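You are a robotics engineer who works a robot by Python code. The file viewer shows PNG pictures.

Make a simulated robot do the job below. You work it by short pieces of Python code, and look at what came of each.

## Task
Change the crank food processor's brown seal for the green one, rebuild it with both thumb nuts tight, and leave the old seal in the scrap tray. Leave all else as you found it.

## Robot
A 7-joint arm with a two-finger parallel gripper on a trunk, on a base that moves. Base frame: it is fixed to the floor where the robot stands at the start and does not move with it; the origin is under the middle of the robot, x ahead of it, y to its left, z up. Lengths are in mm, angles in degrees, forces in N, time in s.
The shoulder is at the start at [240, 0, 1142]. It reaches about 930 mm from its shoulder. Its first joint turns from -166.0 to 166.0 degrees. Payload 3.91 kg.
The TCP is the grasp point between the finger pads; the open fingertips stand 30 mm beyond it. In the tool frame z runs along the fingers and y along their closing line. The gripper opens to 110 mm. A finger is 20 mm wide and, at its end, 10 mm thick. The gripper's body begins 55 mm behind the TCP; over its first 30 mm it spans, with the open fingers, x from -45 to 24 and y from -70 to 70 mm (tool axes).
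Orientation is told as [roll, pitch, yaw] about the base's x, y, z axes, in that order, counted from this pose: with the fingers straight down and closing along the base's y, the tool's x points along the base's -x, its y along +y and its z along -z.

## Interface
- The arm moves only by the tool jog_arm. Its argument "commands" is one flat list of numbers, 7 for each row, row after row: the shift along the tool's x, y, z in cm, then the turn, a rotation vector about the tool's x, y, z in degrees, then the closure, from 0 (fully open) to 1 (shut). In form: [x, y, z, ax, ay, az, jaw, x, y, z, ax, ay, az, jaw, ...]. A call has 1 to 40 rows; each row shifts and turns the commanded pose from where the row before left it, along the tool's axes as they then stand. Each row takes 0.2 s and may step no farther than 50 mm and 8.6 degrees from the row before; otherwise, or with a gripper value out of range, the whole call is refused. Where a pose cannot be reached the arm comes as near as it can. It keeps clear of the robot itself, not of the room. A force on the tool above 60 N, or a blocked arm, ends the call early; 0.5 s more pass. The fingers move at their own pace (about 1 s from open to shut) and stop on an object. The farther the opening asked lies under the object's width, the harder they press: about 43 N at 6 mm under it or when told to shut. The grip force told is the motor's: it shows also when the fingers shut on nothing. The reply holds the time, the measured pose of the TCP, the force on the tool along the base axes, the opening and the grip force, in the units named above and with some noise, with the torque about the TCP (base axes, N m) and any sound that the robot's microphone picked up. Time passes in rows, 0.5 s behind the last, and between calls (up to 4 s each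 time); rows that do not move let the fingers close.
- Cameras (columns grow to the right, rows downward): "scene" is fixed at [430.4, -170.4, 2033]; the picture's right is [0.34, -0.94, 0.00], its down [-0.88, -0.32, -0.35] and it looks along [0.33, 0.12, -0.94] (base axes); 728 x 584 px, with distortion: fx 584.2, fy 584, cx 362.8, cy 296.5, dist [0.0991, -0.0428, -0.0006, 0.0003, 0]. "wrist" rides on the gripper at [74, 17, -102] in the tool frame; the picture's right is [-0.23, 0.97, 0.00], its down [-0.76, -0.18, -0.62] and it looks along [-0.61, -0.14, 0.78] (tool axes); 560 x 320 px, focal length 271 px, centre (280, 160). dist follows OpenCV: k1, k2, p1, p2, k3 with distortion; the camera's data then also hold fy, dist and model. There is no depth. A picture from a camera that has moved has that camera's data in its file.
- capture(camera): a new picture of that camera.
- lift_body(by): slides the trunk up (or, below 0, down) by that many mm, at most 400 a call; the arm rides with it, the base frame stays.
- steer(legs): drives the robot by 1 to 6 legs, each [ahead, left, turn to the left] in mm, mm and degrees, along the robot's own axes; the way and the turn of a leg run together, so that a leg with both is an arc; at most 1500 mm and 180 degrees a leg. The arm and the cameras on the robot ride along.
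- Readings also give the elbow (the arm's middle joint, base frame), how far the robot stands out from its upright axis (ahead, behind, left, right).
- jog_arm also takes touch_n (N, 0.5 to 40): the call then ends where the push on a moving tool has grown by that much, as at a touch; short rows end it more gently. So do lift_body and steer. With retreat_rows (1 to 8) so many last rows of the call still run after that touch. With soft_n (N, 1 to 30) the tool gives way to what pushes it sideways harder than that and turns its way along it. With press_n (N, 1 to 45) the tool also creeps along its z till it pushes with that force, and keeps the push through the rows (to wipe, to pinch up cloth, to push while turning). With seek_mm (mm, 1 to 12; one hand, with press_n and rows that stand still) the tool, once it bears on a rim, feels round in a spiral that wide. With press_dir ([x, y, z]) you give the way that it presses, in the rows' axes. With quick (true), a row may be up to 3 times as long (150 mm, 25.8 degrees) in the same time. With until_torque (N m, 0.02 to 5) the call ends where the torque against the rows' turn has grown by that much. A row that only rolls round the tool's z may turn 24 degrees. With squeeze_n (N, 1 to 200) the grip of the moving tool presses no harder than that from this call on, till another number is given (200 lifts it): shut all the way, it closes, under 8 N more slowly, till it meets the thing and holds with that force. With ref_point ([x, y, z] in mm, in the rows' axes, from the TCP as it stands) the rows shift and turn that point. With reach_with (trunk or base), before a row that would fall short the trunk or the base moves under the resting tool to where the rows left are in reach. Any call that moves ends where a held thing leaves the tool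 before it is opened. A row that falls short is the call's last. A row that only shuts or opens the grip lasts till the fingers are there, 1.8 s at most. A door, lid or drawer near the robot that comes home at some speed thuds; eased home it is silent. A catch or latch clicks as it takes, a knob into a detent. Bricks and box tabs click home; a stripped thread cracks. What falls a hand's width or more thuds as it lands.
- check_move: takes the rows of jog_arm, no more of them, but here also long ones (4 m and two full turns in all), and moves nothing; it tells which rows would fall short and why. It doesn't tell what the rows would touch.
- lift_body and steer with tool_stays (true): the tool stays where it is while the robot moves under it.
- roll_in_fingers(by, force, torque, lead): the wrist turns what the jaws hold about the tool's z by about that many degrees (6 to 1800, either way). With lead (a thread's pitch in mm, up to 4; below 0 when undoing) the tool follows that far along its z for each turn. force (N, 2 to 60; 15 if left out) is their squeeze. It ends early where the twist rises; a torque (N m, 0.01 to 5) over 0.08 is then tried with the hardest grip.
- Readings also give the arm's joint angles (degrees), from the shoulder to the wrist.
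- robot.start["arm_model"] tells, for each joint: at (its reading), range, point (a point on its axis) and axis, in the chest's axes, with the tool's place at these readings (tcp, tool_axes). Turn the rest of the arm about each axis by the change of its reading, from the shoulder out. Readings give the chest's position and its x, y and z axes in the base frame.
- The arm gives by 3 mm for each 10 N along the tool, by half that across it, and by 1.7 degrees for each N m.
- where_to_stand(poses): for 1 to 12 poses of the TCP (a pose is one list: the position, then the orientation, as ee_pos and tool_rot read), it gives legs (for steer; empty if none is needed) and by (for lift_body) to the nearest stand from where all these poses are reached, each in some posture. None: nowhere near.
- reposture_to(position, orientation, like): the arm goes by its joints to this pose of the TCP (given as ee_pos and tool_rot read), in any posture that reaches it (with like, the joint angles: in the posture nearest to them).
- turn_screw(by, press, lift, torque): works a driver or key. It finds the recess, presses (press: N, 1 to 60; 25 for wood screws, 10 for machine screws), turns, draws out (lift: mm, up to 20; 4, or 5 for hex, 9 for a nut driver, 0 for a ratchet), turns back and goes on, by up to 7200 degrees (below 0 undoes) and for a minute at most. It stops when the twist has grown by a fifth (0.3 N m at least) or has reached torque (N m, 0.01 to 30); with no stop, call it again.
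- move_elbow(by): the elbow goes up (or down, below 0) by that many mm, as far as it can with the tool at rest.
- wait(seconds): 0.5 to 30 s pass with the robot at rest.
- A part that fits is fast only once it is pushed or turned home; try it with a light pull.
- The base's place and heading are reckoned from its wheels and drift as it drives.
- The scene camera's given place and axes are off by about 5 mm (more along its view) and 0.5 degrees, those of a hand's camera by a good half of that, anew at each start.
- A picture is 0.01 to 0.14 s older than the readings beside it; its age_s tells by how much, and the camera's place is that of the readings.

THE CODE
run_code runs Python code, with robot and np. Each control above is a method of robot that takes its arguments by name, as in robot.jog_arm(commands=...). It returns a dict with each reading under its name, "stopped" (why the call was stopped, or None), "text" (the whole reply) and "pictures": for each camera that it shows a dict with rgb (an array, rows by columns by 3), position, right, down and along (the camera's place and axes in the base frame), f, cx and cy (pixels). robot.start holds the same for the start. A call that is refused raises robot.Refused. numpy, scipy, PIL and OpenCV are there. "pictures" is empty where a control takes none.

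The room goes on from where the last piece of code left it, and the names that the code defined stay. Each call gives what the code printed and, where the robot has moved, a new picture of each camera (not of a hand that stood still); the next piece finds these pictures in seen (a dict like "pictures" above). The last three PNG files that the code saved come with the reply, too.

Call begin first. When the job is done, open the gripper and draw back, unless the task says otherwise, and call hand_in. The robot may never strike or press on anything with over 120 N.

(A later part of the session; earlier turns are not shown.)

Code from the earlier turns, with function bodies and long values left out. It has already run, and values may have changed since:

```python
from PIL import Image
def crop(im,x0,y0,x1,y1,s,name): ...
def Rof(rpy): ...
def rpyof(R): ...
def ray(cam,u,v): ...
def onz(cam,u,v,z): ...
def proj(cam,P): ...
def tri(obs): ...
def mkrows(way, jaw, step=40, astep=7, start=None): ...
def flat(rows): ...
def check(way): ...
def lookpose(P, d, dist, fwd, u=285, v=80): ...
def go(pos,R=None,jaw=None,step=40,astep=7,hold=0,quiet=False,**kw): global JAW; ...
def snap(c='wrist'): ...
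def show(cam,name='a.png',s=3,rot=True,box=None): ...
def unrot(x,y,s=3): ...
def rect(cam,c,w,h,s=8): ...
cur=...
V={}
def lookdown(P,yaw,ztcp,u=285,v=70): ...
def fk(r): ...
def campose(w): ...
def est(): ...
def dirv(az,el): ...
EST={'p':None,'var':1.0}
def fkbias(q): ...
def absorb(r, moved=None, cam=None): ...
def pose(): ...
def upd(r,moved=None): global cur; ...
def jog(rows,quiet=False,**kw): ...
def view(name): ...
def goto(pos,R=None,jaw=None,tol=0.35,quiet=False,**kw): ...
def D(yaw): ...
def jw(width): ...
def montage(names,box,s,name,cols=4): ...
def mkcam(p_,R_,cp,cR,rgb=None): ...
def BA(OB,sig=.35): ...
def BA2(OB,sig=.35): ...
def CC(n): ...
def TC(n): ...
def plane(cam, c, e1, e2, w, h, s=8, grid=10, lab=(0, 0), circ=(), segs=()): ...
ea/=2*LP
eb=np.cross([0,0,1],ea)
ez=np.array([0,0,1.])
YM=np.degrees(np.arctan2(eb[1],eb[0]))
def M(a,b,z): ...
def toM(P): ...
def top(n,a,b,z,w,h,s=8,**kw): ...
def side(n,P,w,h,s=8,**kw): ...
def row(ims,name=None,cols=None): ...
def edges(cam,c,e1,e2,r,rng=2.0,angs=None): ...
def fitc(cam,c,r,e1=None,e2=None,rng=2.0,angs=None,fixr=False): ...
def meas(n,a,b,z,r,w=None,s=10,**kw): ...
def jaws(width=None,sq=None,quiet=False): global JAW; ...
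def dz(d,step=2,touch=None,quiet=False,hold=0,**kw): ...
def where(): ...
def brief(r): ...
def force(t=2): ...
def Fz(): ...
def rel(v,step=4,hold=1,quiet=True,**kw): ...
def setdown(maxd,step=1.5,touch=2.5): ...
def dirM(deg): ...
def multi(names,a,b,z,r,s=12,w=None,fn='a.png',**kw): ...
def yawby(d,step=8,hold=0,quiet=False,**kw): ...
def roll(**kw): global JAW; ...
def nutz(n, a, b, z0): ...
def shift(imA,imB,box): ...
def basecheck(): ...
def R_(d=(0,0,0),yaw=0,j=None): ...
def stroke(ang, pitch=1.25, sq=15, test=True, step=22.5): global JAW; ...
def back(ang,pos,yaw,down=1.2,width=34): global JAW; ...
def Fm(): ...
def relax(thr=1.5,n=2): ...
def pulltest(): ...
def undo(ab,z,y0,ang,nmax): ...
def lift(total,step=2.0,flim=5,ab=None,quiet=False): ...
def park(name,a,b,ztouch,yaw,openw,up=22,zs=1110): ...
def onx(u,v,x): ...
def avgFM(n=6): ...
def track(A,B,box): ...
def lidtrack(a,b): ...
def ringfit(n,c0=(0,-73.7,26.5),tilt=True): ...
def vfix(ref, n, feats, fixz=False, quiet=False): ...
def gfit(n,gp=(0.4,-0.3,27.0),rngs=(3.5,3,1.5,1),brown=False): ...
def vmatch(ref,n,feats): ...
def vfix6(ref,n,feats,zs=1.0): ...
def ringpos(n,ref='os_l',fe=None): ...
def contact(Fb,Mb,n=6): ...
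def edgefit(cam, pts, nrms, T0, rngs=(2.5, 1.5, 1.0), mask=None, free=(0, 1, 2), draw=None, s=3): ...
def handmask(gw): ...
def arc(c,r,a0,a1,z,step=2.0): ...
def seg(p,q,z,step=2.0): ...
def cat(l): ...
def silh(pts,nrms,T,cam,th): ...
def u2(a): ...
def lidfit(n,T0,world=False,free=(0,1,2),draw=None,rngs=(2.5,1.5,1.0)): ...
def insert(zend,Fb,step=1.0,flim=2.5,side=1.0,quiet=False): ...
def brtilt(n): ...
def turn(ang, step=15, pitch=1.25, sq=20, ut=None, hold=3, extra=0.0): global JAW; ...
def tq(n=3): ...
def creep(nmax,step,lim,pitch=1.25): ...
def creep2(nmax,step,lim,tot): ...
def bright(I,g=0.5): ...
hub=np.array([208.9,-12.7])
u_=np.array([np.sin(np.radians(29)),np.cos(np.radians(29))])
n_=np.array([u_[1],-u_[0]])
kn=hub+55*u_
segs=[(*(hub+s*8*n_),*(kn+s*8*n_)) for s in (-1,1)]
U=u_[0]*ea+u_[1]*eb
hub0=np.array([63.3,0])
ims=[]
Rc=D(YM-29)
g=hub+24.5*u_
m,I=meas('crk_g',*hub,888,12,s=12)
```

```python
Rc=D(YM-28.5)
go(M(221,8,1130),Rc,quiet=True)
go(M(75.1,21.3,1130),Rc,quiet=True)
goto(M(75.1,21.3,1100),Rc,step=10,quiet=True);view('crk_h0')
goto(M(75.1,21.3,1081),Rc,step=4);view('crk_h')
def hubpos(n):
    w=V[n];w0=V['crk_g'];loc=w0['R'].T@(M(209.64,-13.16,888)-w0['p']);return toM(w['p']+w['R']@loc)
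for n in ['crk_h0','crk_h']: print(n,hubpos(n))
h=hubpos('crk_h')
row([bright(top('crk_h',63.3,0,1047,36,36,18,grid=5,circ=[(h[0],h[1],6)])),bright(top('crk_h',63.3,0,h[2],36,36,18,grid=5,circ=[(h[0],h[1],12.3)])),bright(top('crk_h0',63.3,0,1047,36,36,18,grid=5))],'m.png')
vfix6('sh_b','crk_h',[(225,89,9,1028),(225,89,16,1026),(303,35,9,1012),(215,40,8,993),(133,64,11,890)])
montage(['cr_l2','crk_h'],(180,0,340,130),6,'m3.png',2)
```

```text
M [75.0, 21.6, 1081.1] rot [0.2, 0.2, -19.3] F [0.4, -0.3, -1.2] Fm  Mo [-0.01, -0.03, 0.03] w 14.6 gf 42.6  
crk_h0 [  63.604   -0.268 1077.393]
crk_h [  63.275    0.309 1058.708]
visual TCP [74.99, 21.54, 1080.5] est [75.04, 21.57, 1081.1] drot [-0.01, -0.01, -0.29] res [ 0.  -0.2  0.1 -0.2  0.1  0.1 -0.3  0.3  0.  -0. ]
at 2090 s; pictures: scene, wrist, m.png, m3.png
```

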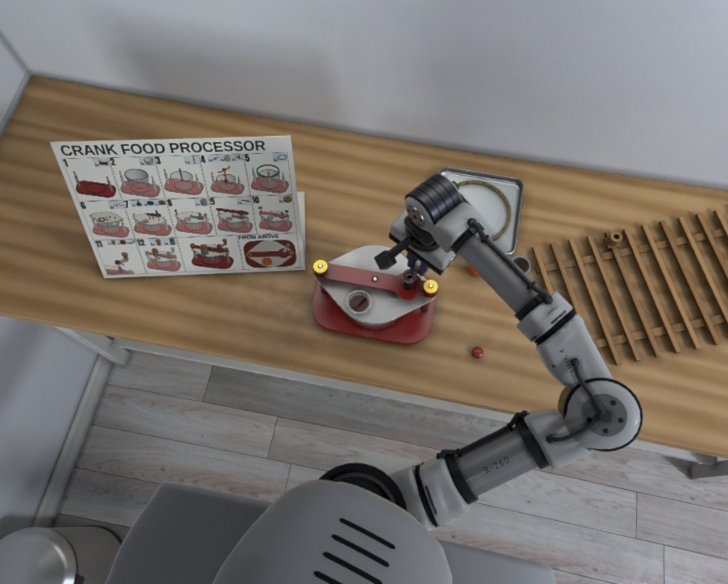

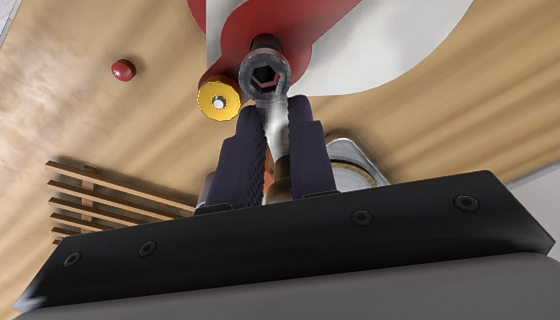

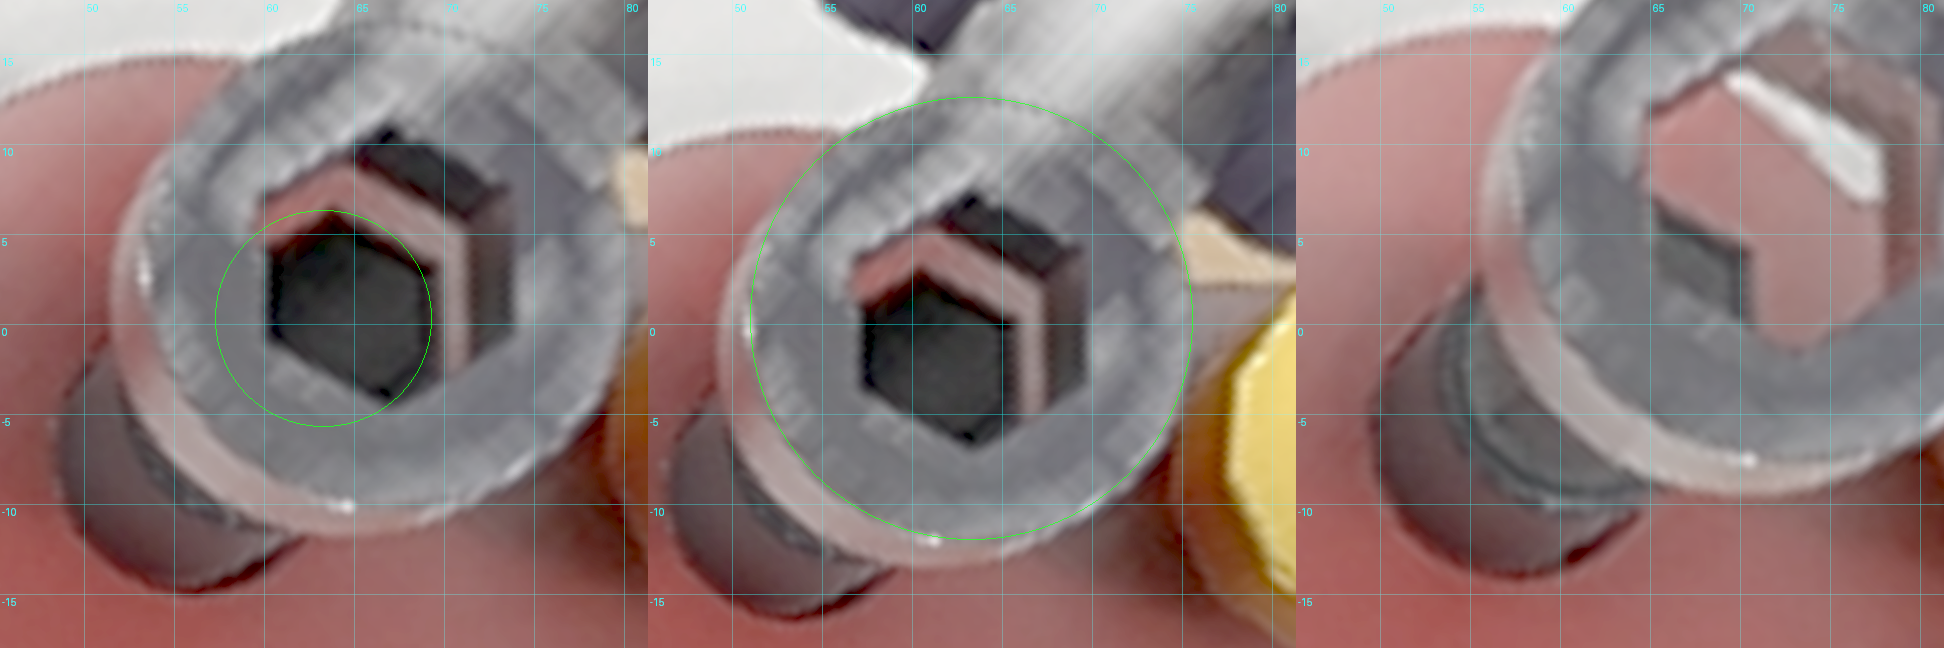

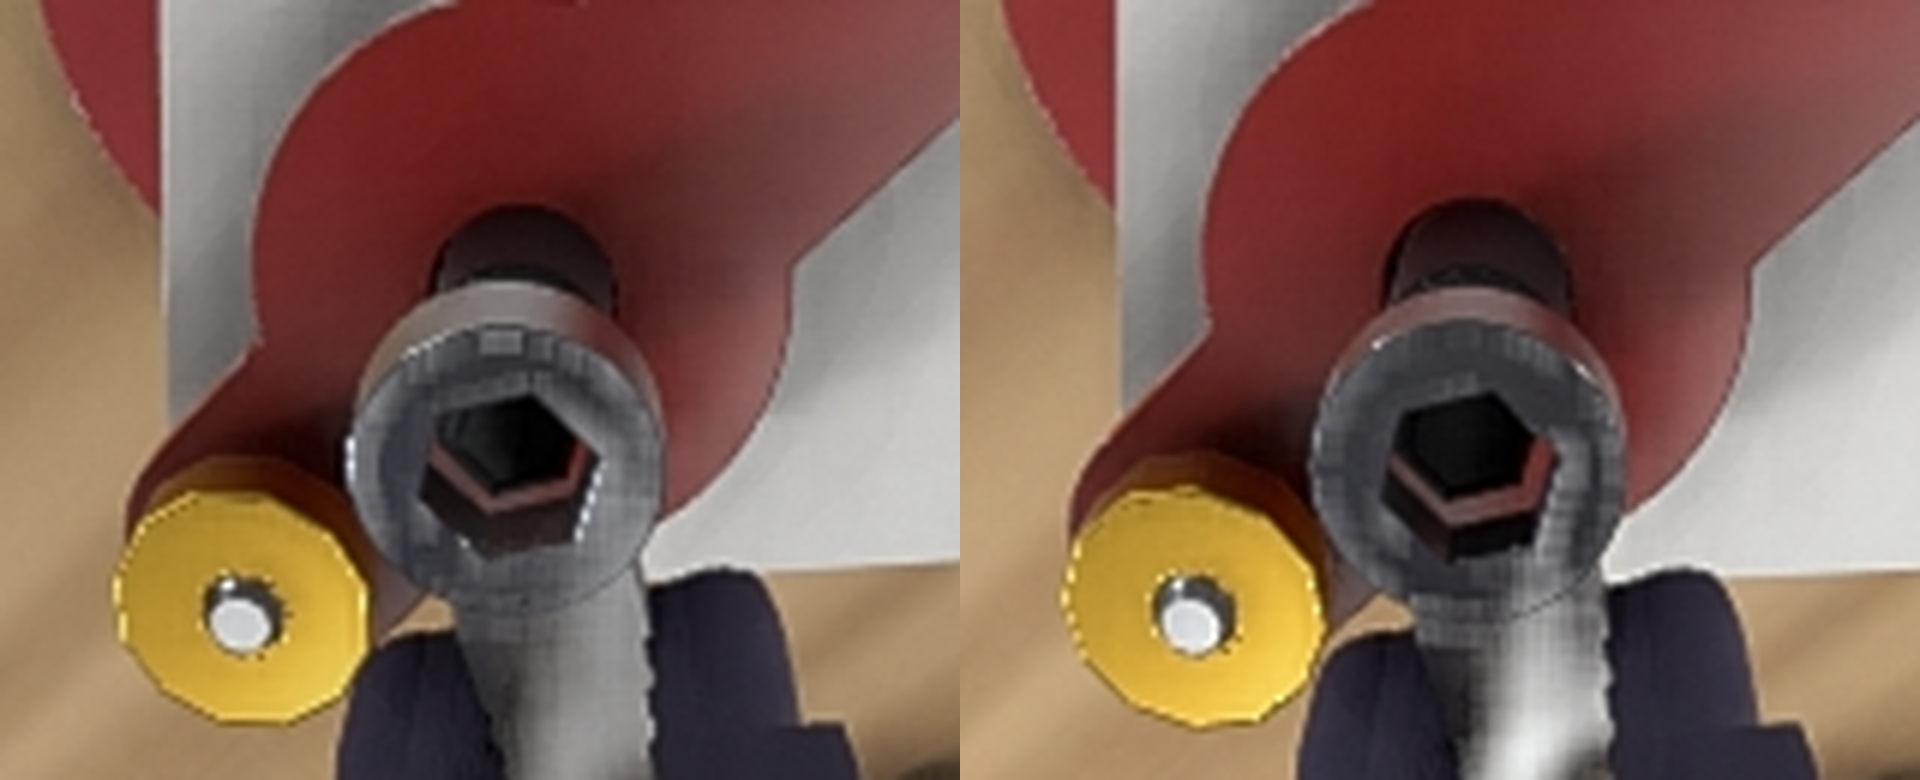

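```python
rel((0.4,-0.3,-1),hold=2)
Fb,Mb=avgFM(3)
ok=insert(1073,Fb,step=1.0,flim=1.5)
if ok: ok=insert(1061,Fb,step=1.0,flim=1.5)
view('crk_i')
montage(['cr_g','crk_i'],(180,0,340,130),6,'m3.png',2)
```

```text
[75.1, 21.4, 1078.9] [0.2, 0.2, -19.3] dF [0.2, -0.4, -0.4] M [-0.01, -0.01, 0.05]  
   [75.1, 21.5, 1077.7] [0.2, 0.2, -19.3] dF [0.5, 0.2, -0.0] M [-0.01, -0.01, -0.02]  
   [75.1, 21.4, 1076.6] [0.2, 0.2, -19.3] dF [0.5, -0.0, 0.2] M [-0.01, -0.02, 0.02]  
   [75.1, 21.4, 1075.8] [0.2, 0.2, -19.3] dF [0.0, -0.3, 0.1] M [0.0, -0.02, 0.01]  
   [75.1, 21.5, 1074.7] [0.2, 0.2, -19.3] dF [0.2, 0.1, -0.0] M [-0.02, 0.04, 0.03]  
   [75.0, 21.6, 1073.9] [0.2, 0.2, -19.3] dF [0.0, -0.5, -0.0] M [-0.01, 0.03, -0.02]  
   [74.9, 21.6, 1072.9] [0.2, 0.2, -19.3] dF [0.6, -0.3, 0.1] M [0.0, 0.02, 0.0]  
   [74.9, 21.7, 1072.2] [0.2, 0.2, -19.3] dF [0.1, -0.1, 0.1] M [0.0, -0.02, -0.01]  
   [75.0, 21.7, 1071.4] [0.2, 0.2, -19.3] dF [0.3, -0.6, -0.1] M [0.01, -0.01, 0.0]  
   [74.8, 21.7, 1070.3] [0.2, 0.2, -19.3] dF [0.3, -0.4, -0.0] M [0.02, 0.03, 0.01]  
   [74.8, 21.7, 1069.3] [0.2, 0.2, -19.3] dF [0.4, -0.2, 0.1] M [0.01, 0.02, -0.02]  
   [75.3, 21.7, 1068.3] [0.2, 0.2, -19.3] dF [0.5, -0.3, -0.0] M [0.0, 0.0, 0.01]  
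   [75.6, 21.7, 1067.5] [0.2, 0.2, -19.3] dF [0.1, -0.1, -0.4] M [0.04, 0.0, -0.02]  
   [75.6, 21.8, 1066.5] [0.2, 0.2, -19.3] dF [0.2, -0.3, -0.2] M [-0.01, 0.0, 0.03]  
   [75.6, 21.9, 1065.5] [0.2, 0.2, -19.3] dF [0.5, -0.1, -0.1] M [0.02, 0.03, -0.01]  
   [75.6, 22.0, 1064.7] [0.2, 0.2, -19.3] dF [0.2, -0.5, -0.2] M [0.01, -0.03, 0.02]  
   [75.5, 22.0, 1063.8] [0.2, 0.2, -19.3] dF [0.1, -0.2, -0.2] M [-0.01, 0.03, -0.01]  
   [75.6, 22.0, 1062.9] [0.2, 0.2, -19.3] dF [0.3, -0.3, -0.2] M [0.01, 0.0, -0.01]  
   [75.4, 21.9, 1062.2] [0.2, 0.3, -19.5] dF [0.4, -0.0, 2.1] M [-0.01, 0.05, 0.01]
at 2113 s; pictures: scene, wrist, m3.png
```

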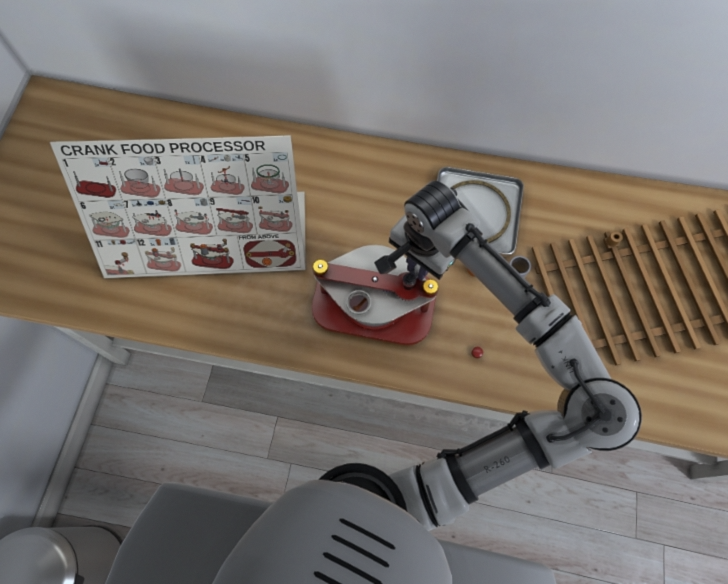

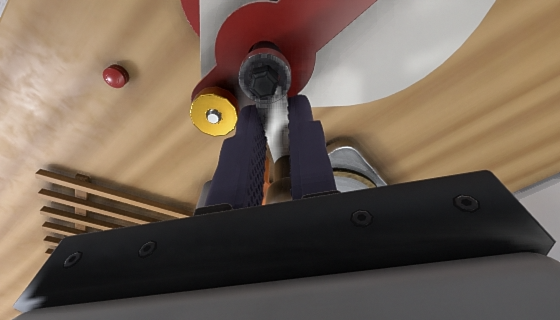

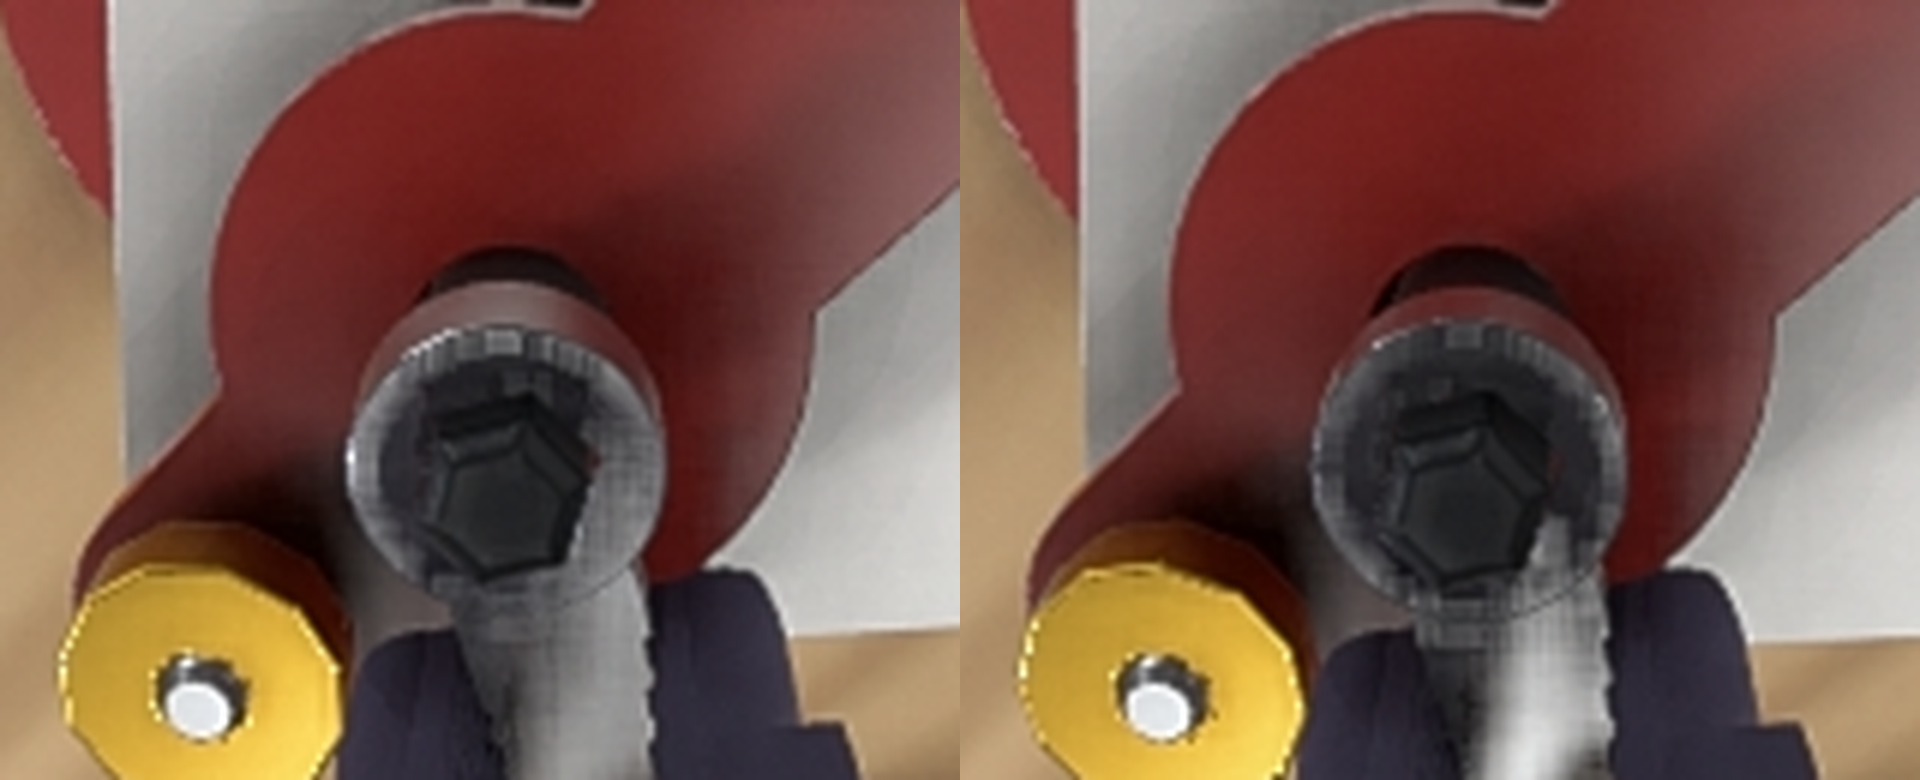

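```python
dz(0.4,hold=1,quiet=True)
jaws(30)
dz(33,step=5,hold=1)
goto(V['cr1']['p'],V['cr1']['R'],jaw=jw(44),step=5);view('cr1b')
dz(45,step=15,quiet=True)
Rk=D(YM-30)
go(M(225,-67.3,1140),Rk,jaw=jw(36),quiet=True)
goto(M(225,-67.3,975),Rk,quiet=True)
goto(M(225,-67.3,950.8),Rk,step=8);view('cap_a')
goto(M(225,-67.3,930),Rk,step=8);view('cap_b')
montage(['cr1','cr1b'],(200,20,340,200),5,'m3.png',2)
row([top(n,225,-67,891,40,40,15,grid=5,circ=[(224.5,-67.2,11)]) for n in ['pk_cap','cap_a','cap_b']],'m.png')
montage(['cap3','cap_g','cap_l2'],(220,50,340,170),5,'m2.png',3)
```

```text
M [75.4, 21.8, 1062.5] rot [0.2, 0.3, -19.4] F [-0.4, 0.5, -0.5] Fm [-0.07, -0.2, 0.66] Mo [0.0, 0.03, 0.02] w 29.6 gf 0.1  
M [75.0, 21.6, 1095.5] rot [0.3, 0.3, -19.5] F [-0.2, 1.4, 0.0] Fm  Mo [-0.01, 0.04, 0.0] w 29.6 gf 0.1  
M [62.8, 0.3, 1095.0] rot [-0.1, 0.0, -20.7] F [0.2, 0.6, -0.5] Fm  Mo [-0.03, -0.03, 0.01] w 43.6 gf 0.1  
M [224.9, -67.1, 950.7] rot [0.0, 0.0, -20.8] F [-0.2, -0.4, 0.2] Fm  Mo [0.01, -0.02, 0.0] w 35.5 gf 0.1  
M [225.1, -67.1, 930.1] rot [-0.1, 0.1, -20.8] F [0.2, -0.8, 0.4] Fm  Mo [-0.01, 0.01, -0.02] w 35.5 gf 0.0
at 2128 s; pictures: scene, wrist, m3.png, m.png, m2.png
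```

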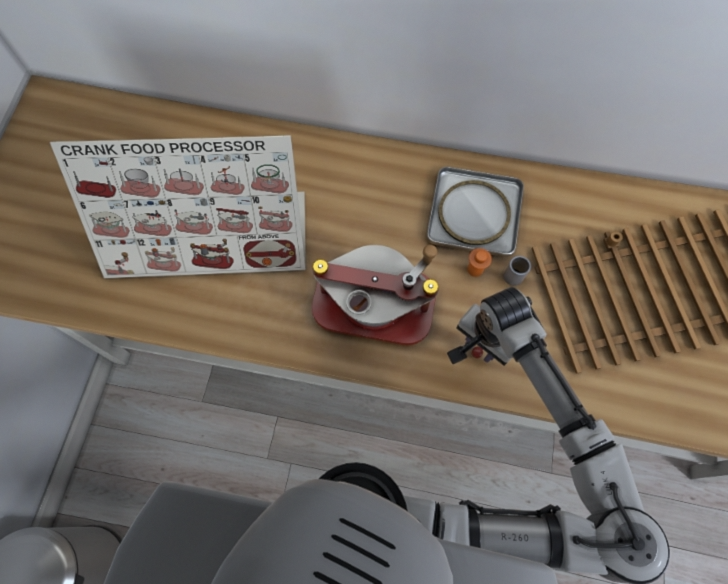

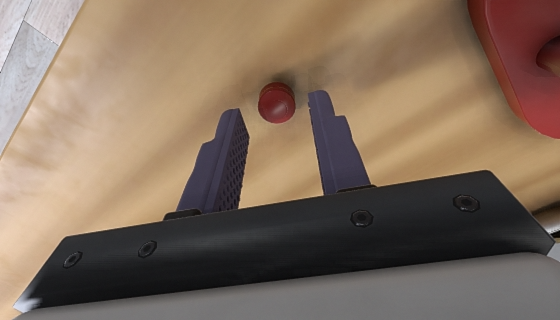

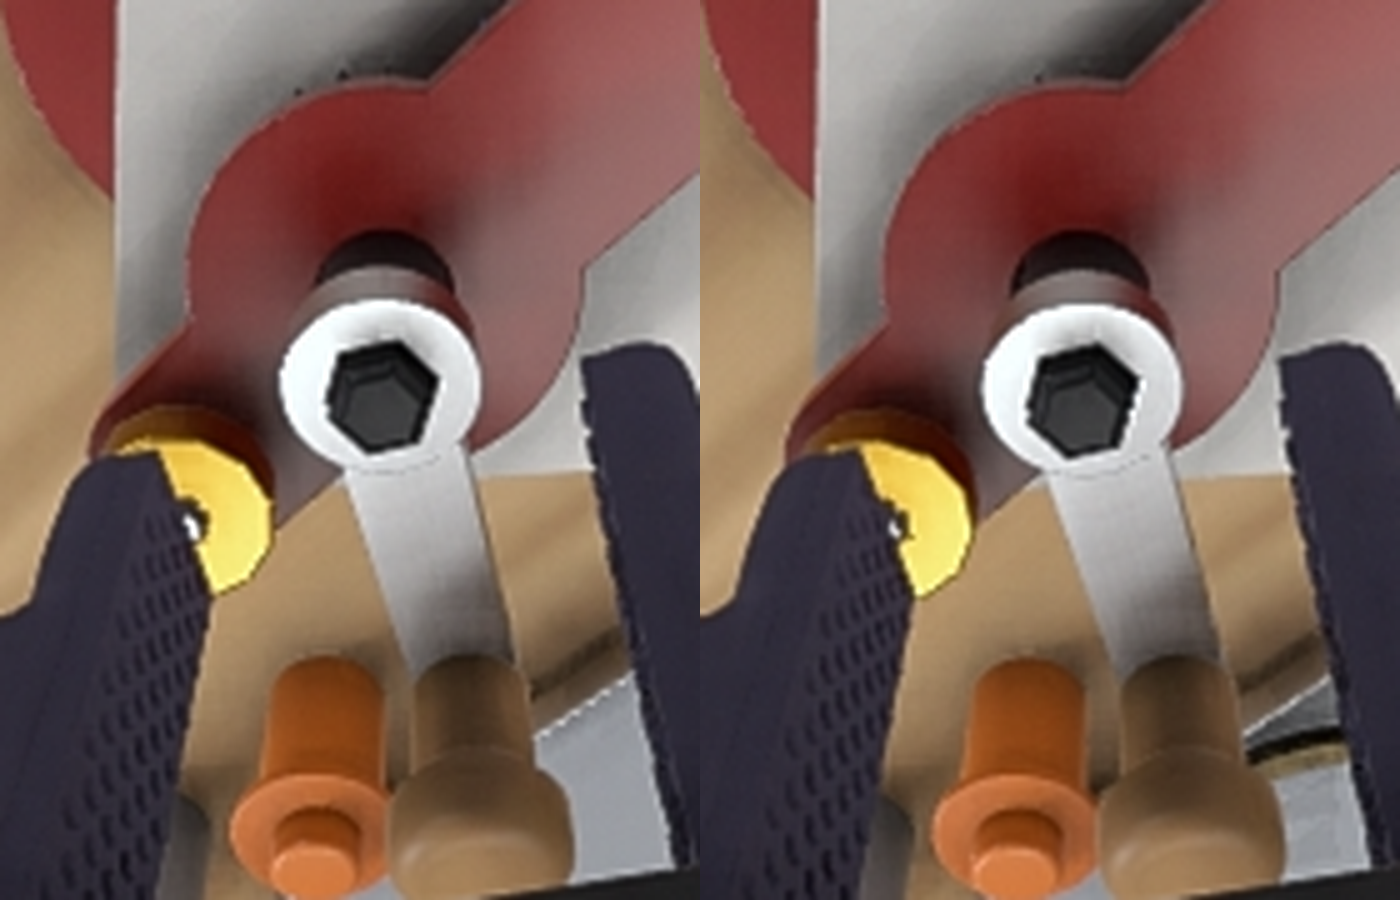

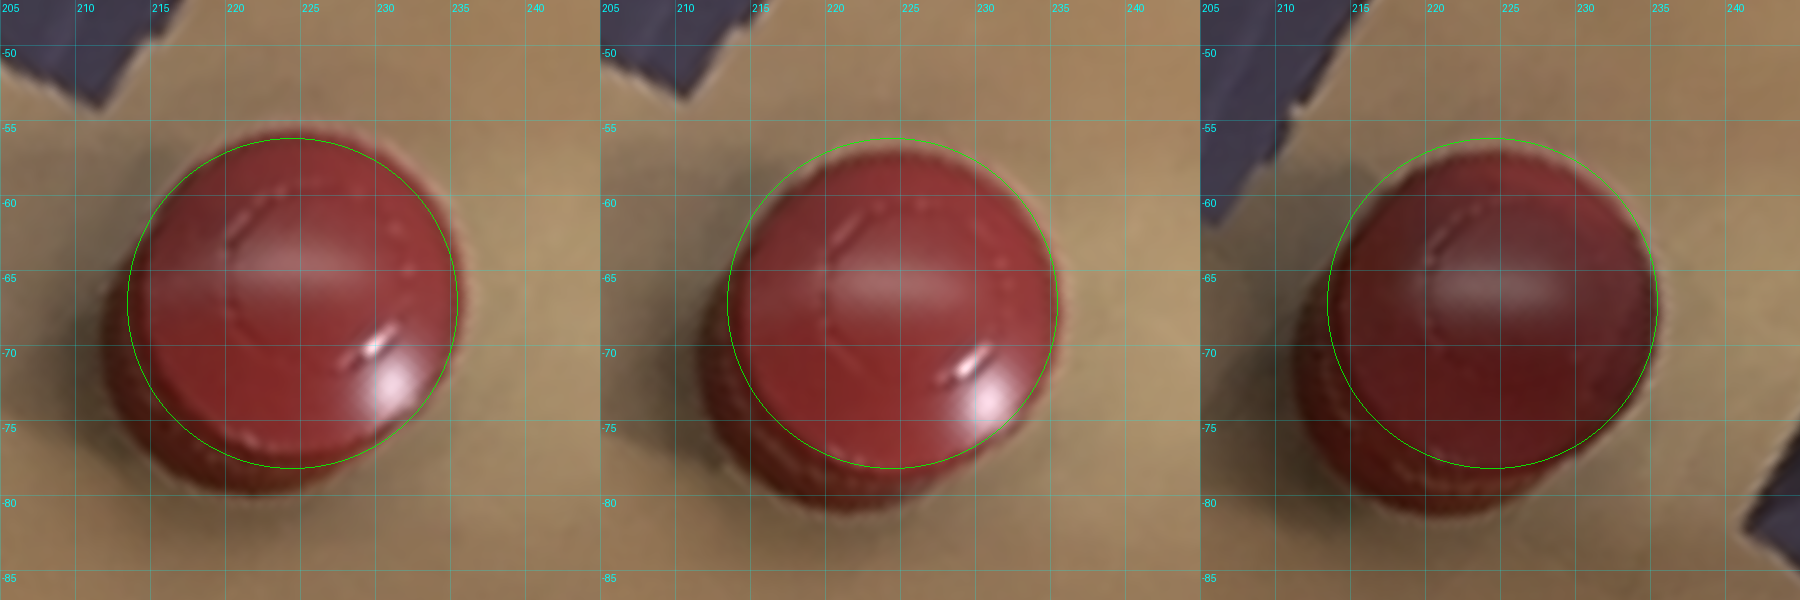

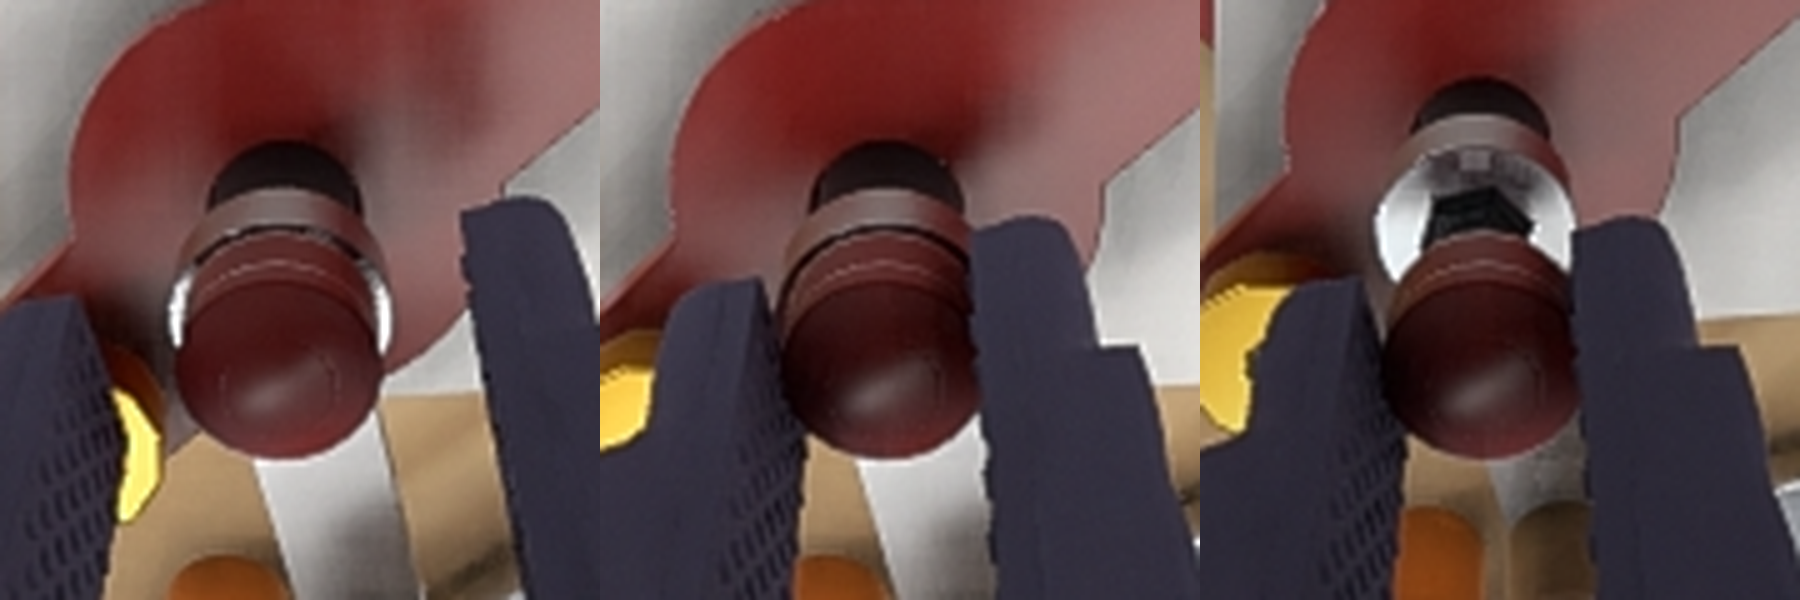

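```python
goto(M(224.7,-67.7,918),D(YM-30.3),step=5,quiet=True)
goto(M(224.7,-67.7,911.7),D(YM-30.3),step=2)
jaws(sq=40);view('cap_g2')
dz(15,step=4,hold=2);view('cap_l3')
Rk=D(YM-29.9)
go(M(225,-67,1140),Rk,quiet=True)
go(M(63.4,0,1140),Rk,quiet=True)
goto(M(63.4,0,1105),Rk,step=10,quiet=True)
goto(M(63.4,0,1094.9),Rk,step=4);view('cap_h0')
goto(M(63.4,0,1083),Rk,step=4);view('cap_h')
FC=[(270,72,7,1020),(228,110,9,1027),(316,80,8,1012),(215,40,8,993),(385,25,10,1012)]
vfix6('cap_l2','cap_h0',FC)
montage(['cap_l2','cap_l3','cap_h0','cap_g','cap_g2','cap_h'],(220,50,340,170),5,'m2.png',3)
```

```text
M [224.8, -67.8, 911.7] rot [-0.1, -0.1, -21.2] F [0.4, 0.8, 0.0] Fm  Mo [-0.04, 0.02, 0.01] w 35.5 gf 0.1  
M [224.9, -67.9, 911.7] rot [-0.1, -0.1, -21.2] F [-0.9, -0.3, -0.3] Fm [-0.02, 0.01, 0.06] Mo [-0.02, 0.02, 0.02] w 20.9 gf 42.8  
M [224.8, -67.7, 927.1] rot [-0.1, -0.1, -21.2] F [-0.4, 0.4, 0.7] Fm [0.0, 0.05, -0.06] Mo [0.01, -0.02, 0.01] w 20.9 gf 42.8  
M [63.4, 0.2, 1094.8] rot [0.1, 0.0, -20.8] F [-0.5, 0.3, 0.5] Fm  Mo [-0.03, -0.01, -0.01] w 20.9 gf 43.0  
M [63.3, -0.1, 1083.1] rot [0.1, 0.0, -20.8] F [-0.3, -0.4, 0.2] Fm  Mo [-0.01, 0.0, -0.02] w 20.9 gf 43.0  
visual TCP [64.06, -0.06, 1097.23] est [63.42, 0.25, 1094.84] drot [0.63, -0.45, 0.31] res [-0.6  0.3 -0.1 -0.5 -0.1 -0.1  0.2  0.9  0.8 -0.1]
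at 2144 s; pictures: scene, wrist, m2.png
```

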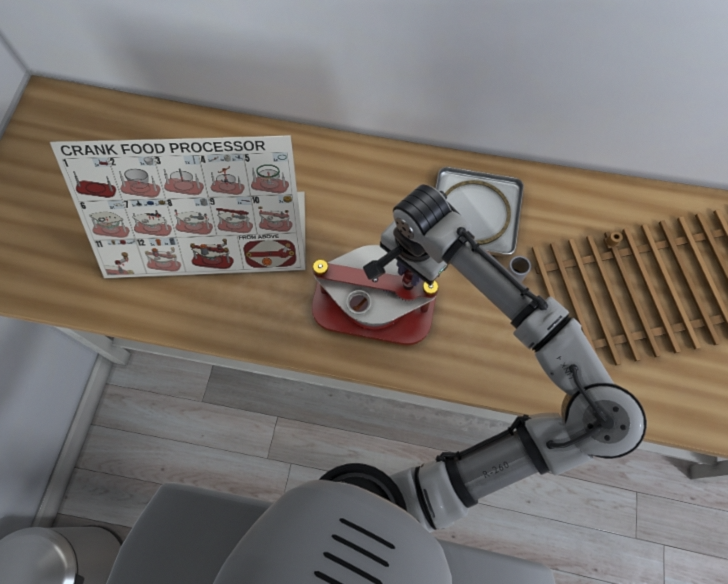

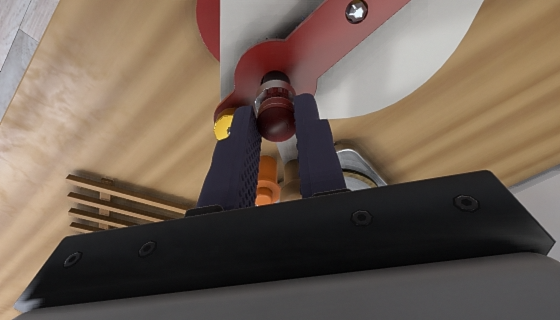

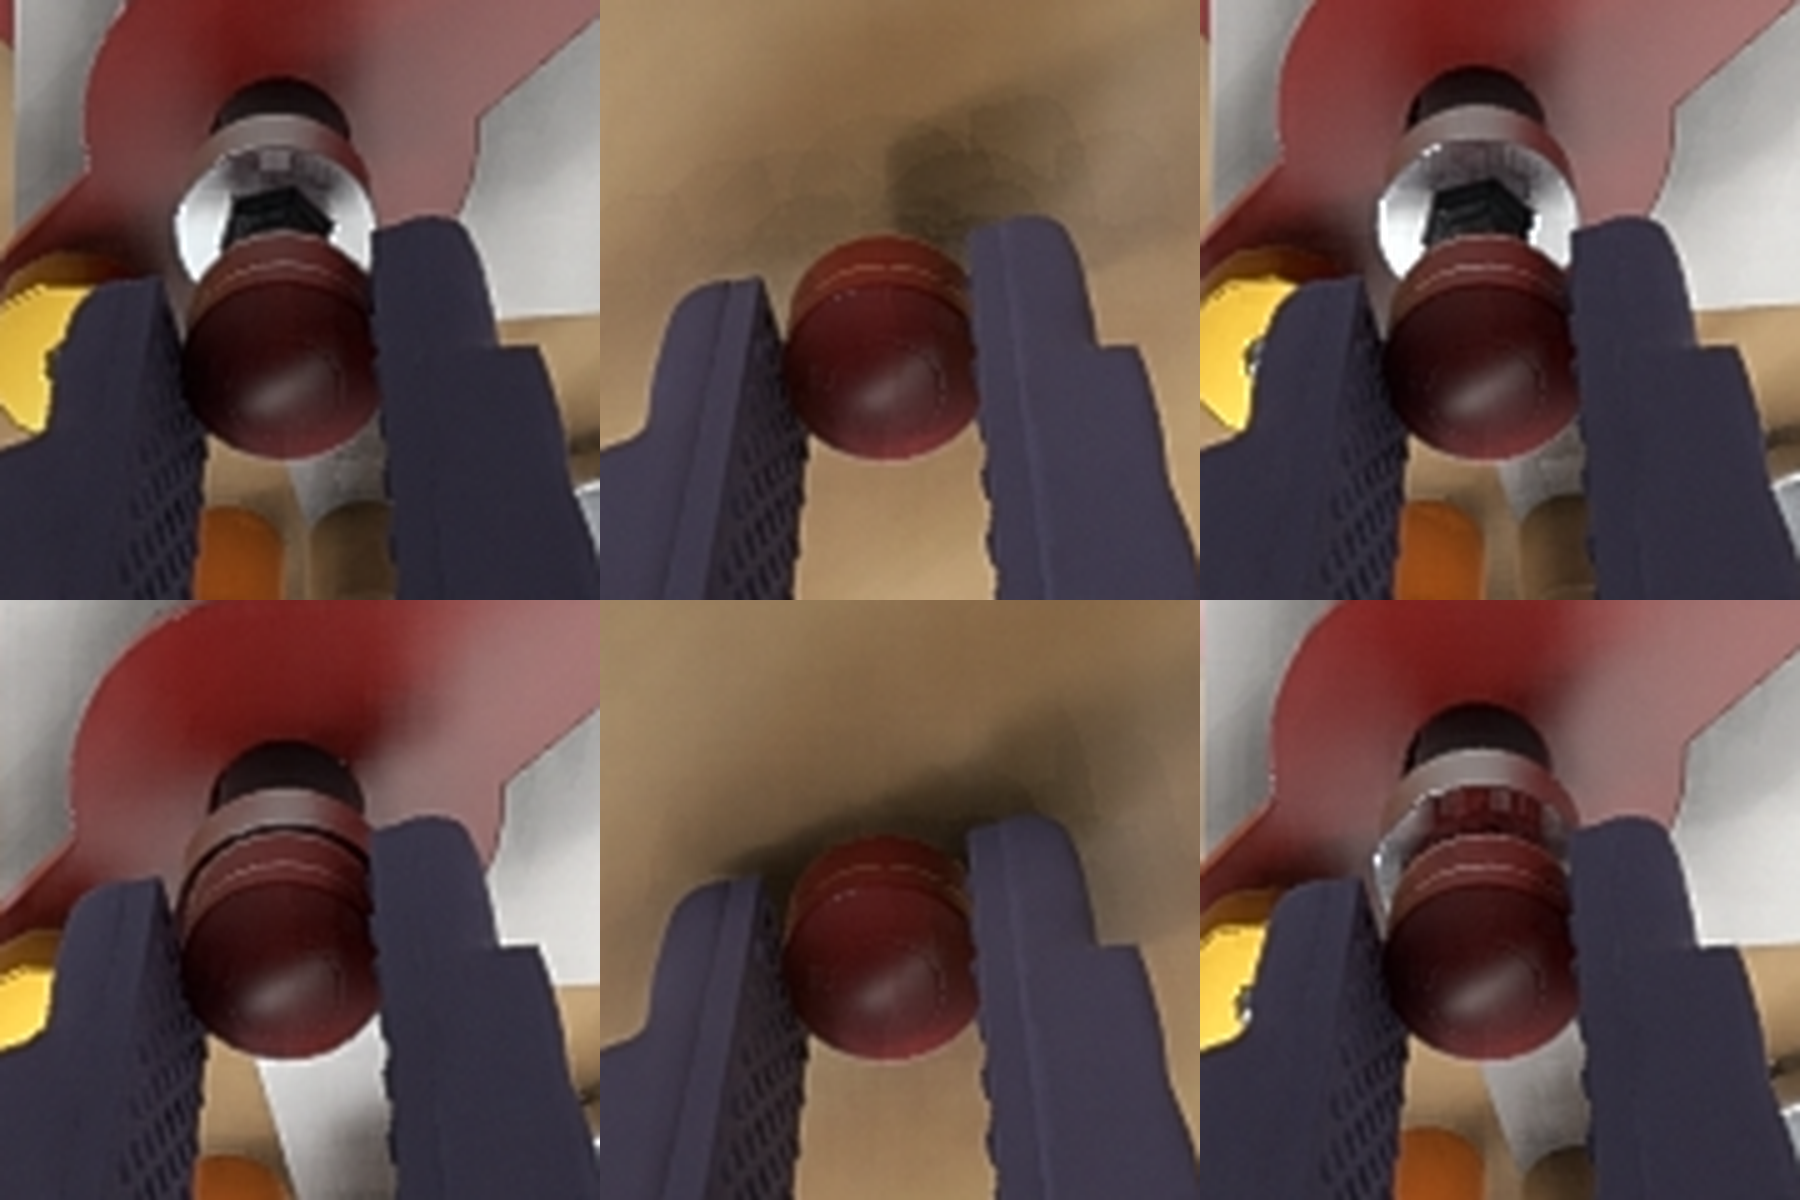

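```python
vfix6('cap_g','cap_h',[(270,84,7,1020),(360,16,10,1012),(205,45,10,892),(268,168,7,890),(110,200,14,895),(425,80,10,993)])
vfix6('cr1','cap_h',[(353,10,8,1012),(205,35,10,892),(268,158,7,890),(110,195,14,895),(420,70,10,993),(268,72,7,1020)])
rel((-0.2,-0.35,-1),hold=2)
Fb,Mb=avgFM(3)
ok=insert(1072,Fb,step=0.8,flim=2.0,side=0.8)
view('cap_i')
montage(['cap_g','cap_i'],(220,50,340,170),6,'m2.png',3)
```

```text
lost 110 200 0.67
visual TCP [62.95, 1.13, 1082.83] est [63.28, -0.15, 1083.06] drot [0.04, -0.13, 0.72] res [-0.2 -0.2 -0.   0.9  0.1  2.7 -2.9 -0.2  0.8 -0.5]
  lost 110 195 0.69
visual TCP [62.72, 0.32, 1084.97] est [63.28, -0.15, 1083.06] drot [-0.02, 0.11, 0.04] res [-0.3  1.5  0.  -0.3 -0.3  0.3  2.  -1.8  0.1 -0. ]
   [62.7, -1.2, 1081.8] [0.1, -0.1, -20.8] dF [-0.2, 0.1, -0.6] M [-0.01, 0.0, 0.01]  
   [62.7, -1.4, 1081.0] [0.1, -0.1, -20.8] dF [0.1, -0.1, -0.0] M [0.03, -0.02, 0.02]  
   [62.9, -1.4, 1080.0] [0.1, -0.1, -20.8] dF [-0.1, 0.0, -0.1] M [0.01, -0.02, 0.0]  
   [63.0, -1.3, 1079.0] [0.1, -0.1, -20.8] dF [-0.1, 0.2, -0.4] M [-0.01, -0.04, -0.01]  
   [62.9, -1.1, 1078.3] [0.1, -0.1, -20.8] dF [0.4, -0.2, -0.6] M [-0.04, -0.01, -0.01]  
   [62.7, -1.1, 1077.6] [0.1, -0.1, -20.8] dF [0.4, -0.6, 0.1] M [0.0, 0.03, 0.04]  
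   [62.6, -1.1, 1077.2] [0.1, -0.1, -20.8] dF [0.6, -0.0, -0.3] M [-0.04, 0.06, 0.0]  
   [62.6, -1.0, 1076.8] [0.1, -0.1, -20.8] dF [-0.1, -0.3, -0.2] M [0.01, 0.02, 0.02]  
   [62.8, -0.7, 1076.2] [0.1, -0.1, -20.8] dF [0.3, 0.1, -0.0] M [0.03, -0.01, 0.01]  
   [63.0, -0.9, 1075.5] [0.1, -0.1, -20.8] dF [0.2, 0.0, 0.3] M [0.01, 0.02, -0.01]  
   [63.1, -1.2, 1074.8] [0.1, 0.0, -20.8] dF [-0.1, 0.2, 0.5] M [-0.01, 0.01, -0.03]  
   [63.1, -1.3, 1074.0] [0.1, 0.0, -20.8] dF [-0.0, -0.3, 1.2] M [-0.03, 0.0, 0.0]  
   [63.0, -1.3, 1073.5] [0.1, -0.1, -20.8] dF [-0.2, -0.2, 2.2] M [0.03, 0.0, 0.03]
at 2160 s; pictures: scene, wrist
```

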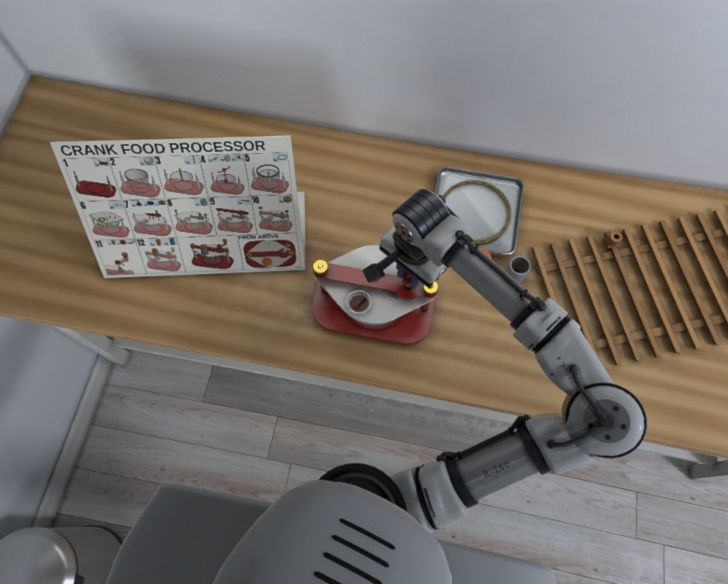

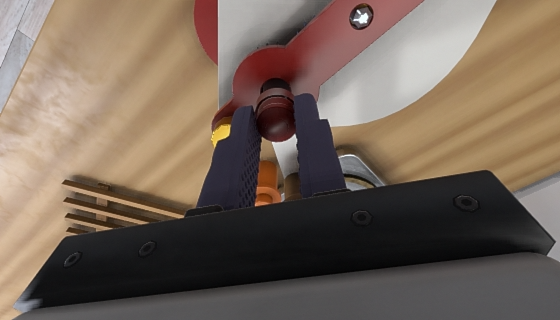

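```python
def push(Fb,fmax,step=0.6,nmax=20):
    for i in range(nmax):
        f=Fm()-Fb;f[2]=0;d=np.array([0,0,-step])
        if np.linalg.norm(f)>1.5: d=d+f/10
        jog([R_(pose()[1].T@d)]+[R_()]*4,quiet=True);f=Fm()-Fb
        print('  ',np.round(toM(EST['p']),1).tolist(),cur['ee_pos'][2],'dF',np.round([f@ea,f@eb,f[2]],1).tolist(),'M',cur['moment'],'w',cur['grip_width'],cur.get('heard',''),(cur['stopped'] or '')[:50])
        if cur.get('heard') or f[2]>fmax or cur['stopped']: return
push(Fb,14)
view('cap_j')
montage(['cap_g','cap_i','cap_j'],(220,50,340,170),5,'m2.png',3)
```

```text
[63.0, -1.2, 1074.0] 1073.3 dF [0.2, -0.1, 4.3] M [0.02, 0.03, -0.01] w 20.9  
   [63.0, -1.2, 1074.1] 1073.4 dF [0.4, 0.2, 4.8] M [0.0, 0.01, 0.03] w 20.9  
   [63.0, -1.2, 1074.1] 1073.4 dF [-0.0, -0.1, 4.2] M [0.01, 0.0, -0.01] w 20.9  
   [63.4, -1.2, 1073.9] 1073.3 dF [-1.3, -0.3, 7.0] M [0.02, 0.02, -0.01] w 20.9  
   [62.9, -1.7, 1073.8] 1073.2 dF [0.2, 0.5, 6.7] M [0.01, -0.02, -0.03] w 20.9  
   [63.6, -1.2, 1073.6] 1073.3 dF [0.7, -2.2, 10.1] M [-0.02, 0.09, -0.02] w 20.9 snap
at 2167 s; pictures: scene, wrist, m2.png
```

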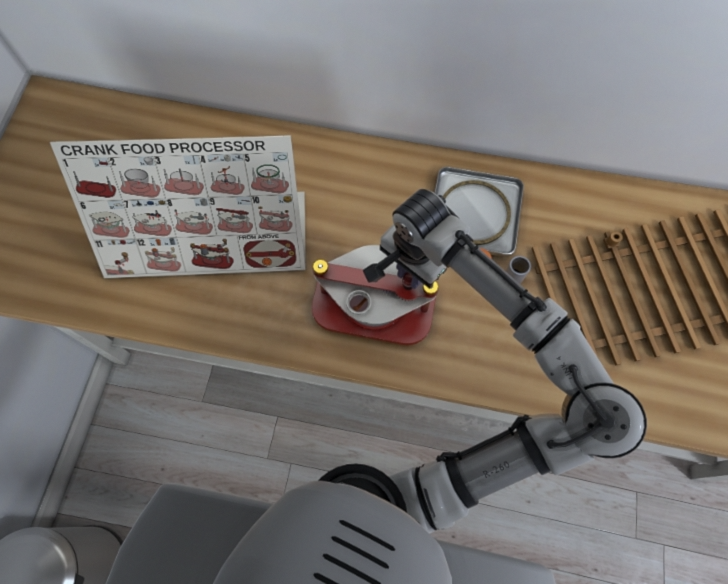

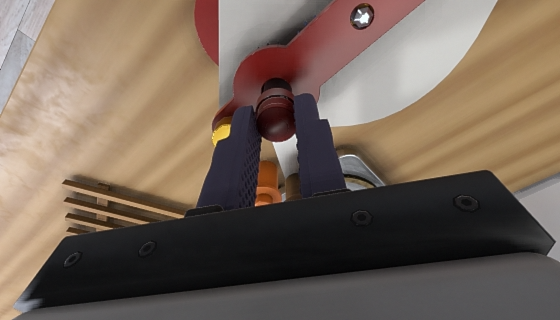

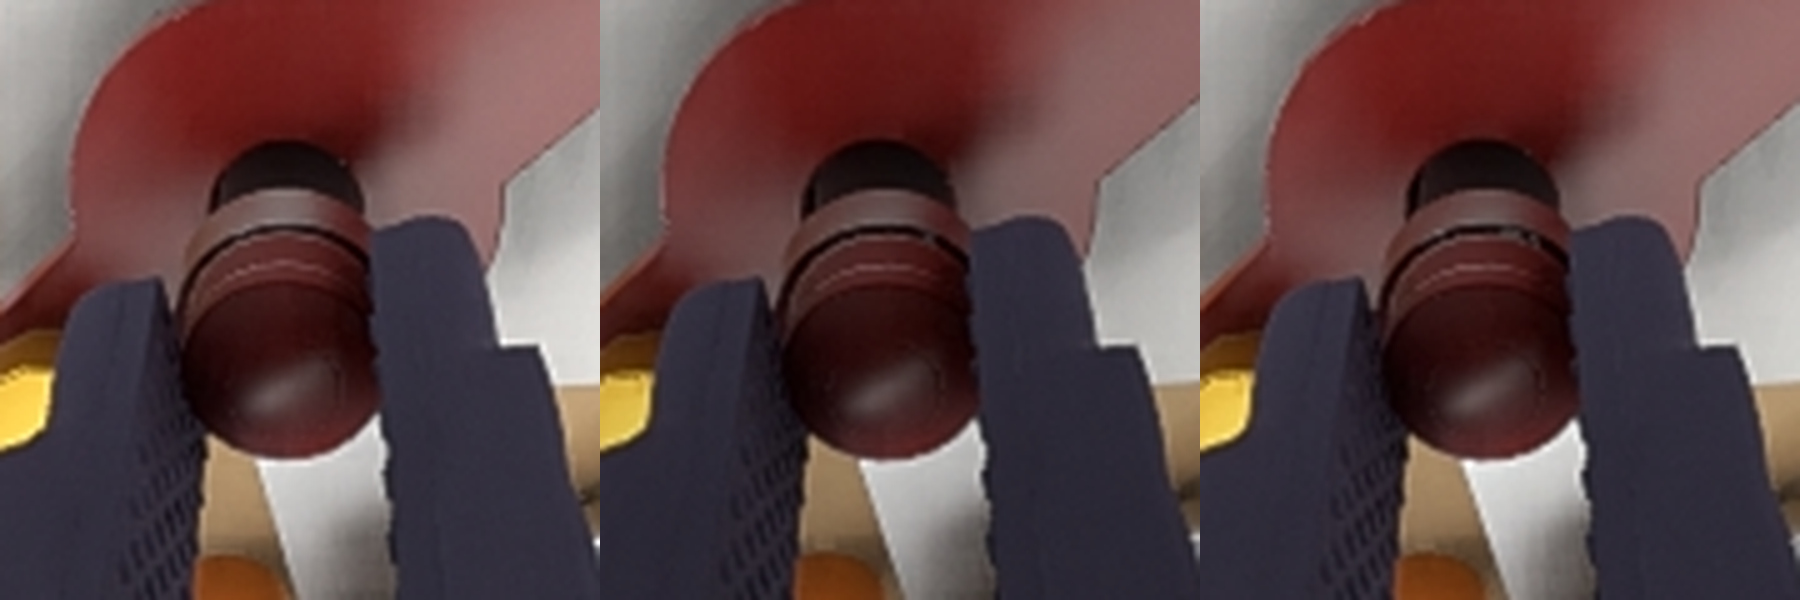

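```python
push(Fb,13,nmax=3)
up=0
for i in range(14):
    jog([R_((0,0,-0.7))]+[R_()]*4,quiet=True);up+=0.7;f=Fm()-Fb
    print('  up',round(up,1),cur['ee_pos'][2],np.round(f,1),cur.get('heard',''))
    if f[2]<-2.2 or cur['ee_pos'][2]>1075.5 or cur.get('heard'): break
view('cap_pull');print(avgFM(4)[0]-Fb)
for i in range(10):
    jog([R_((0,0,0.6))]+[R_()]*4,quiet=True);f=Fm()-Fb
    print('  dn',cur['ee_pos'][2],np.round(f,1),cur.get('heard',''))
    if f[2]>1.5: break
view('cap_k')
montage(['cap_j','cap_pull','cap_k'],(220,50,340,170),5,'m2.png',3)
```

```text
[63.6, -1.3, 1073.8] 1073.3 dF [0.6, 0.5, 11.5] M [-0.02, 0.06, 0.0] w 20.9  
   [63.6, -1.3, 1073.8] 1073.3 dF [0.5, 0.4, 13.8] M [0.0, 0.08, 0.03] w 20.9  
  up 0.7 1073.3 [ 0.4 -0.1 11.3] 
  up 1.4 1073.3 [ 0.3 -0.5 11.3] 
  up 2.1 1073.4 [ 0.  -0.4  9.1] 
  up 2.8 1073.5 [-0.1  0.1  6.9] 
  up 3.5 1073.7 [-0.3 -0.1  4.8] 
  up 4.2 1073.8 [-1.2 -3.   2.6] 
  up 4.9 1073.8 [-1.4 -2.9  2.3] 
  up 5.6 1073.9 [-1.7 -1.5  0.2] 
  up 6.3 1073.9 [-1.8 -1.6  0.2] 
  up 7.0 1074.9 [-0.4 -0.7 -1.2] 
  up 7.7 1075.4 [-0.4 -1.6 -1.4] 
  up 8.4 1075.8 [-0.3 -1.  -1.3] 
[-0.233 -0.781 -1.119]
  dn 1075.4 [-0.1 -0.3 -1.2] 
  dn 1075.2 [ 0.2 -0.1 -1. ] 
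  dn 1073.2 [-0.2 -0.1 -1.7] 
  dn 1072.8 [ 0.3  0.3 -1.3] 
  dn 1073.0 [-0.1  0.1  1.9]
at 2190 s; pictures: scene, wrist, m2.png
```

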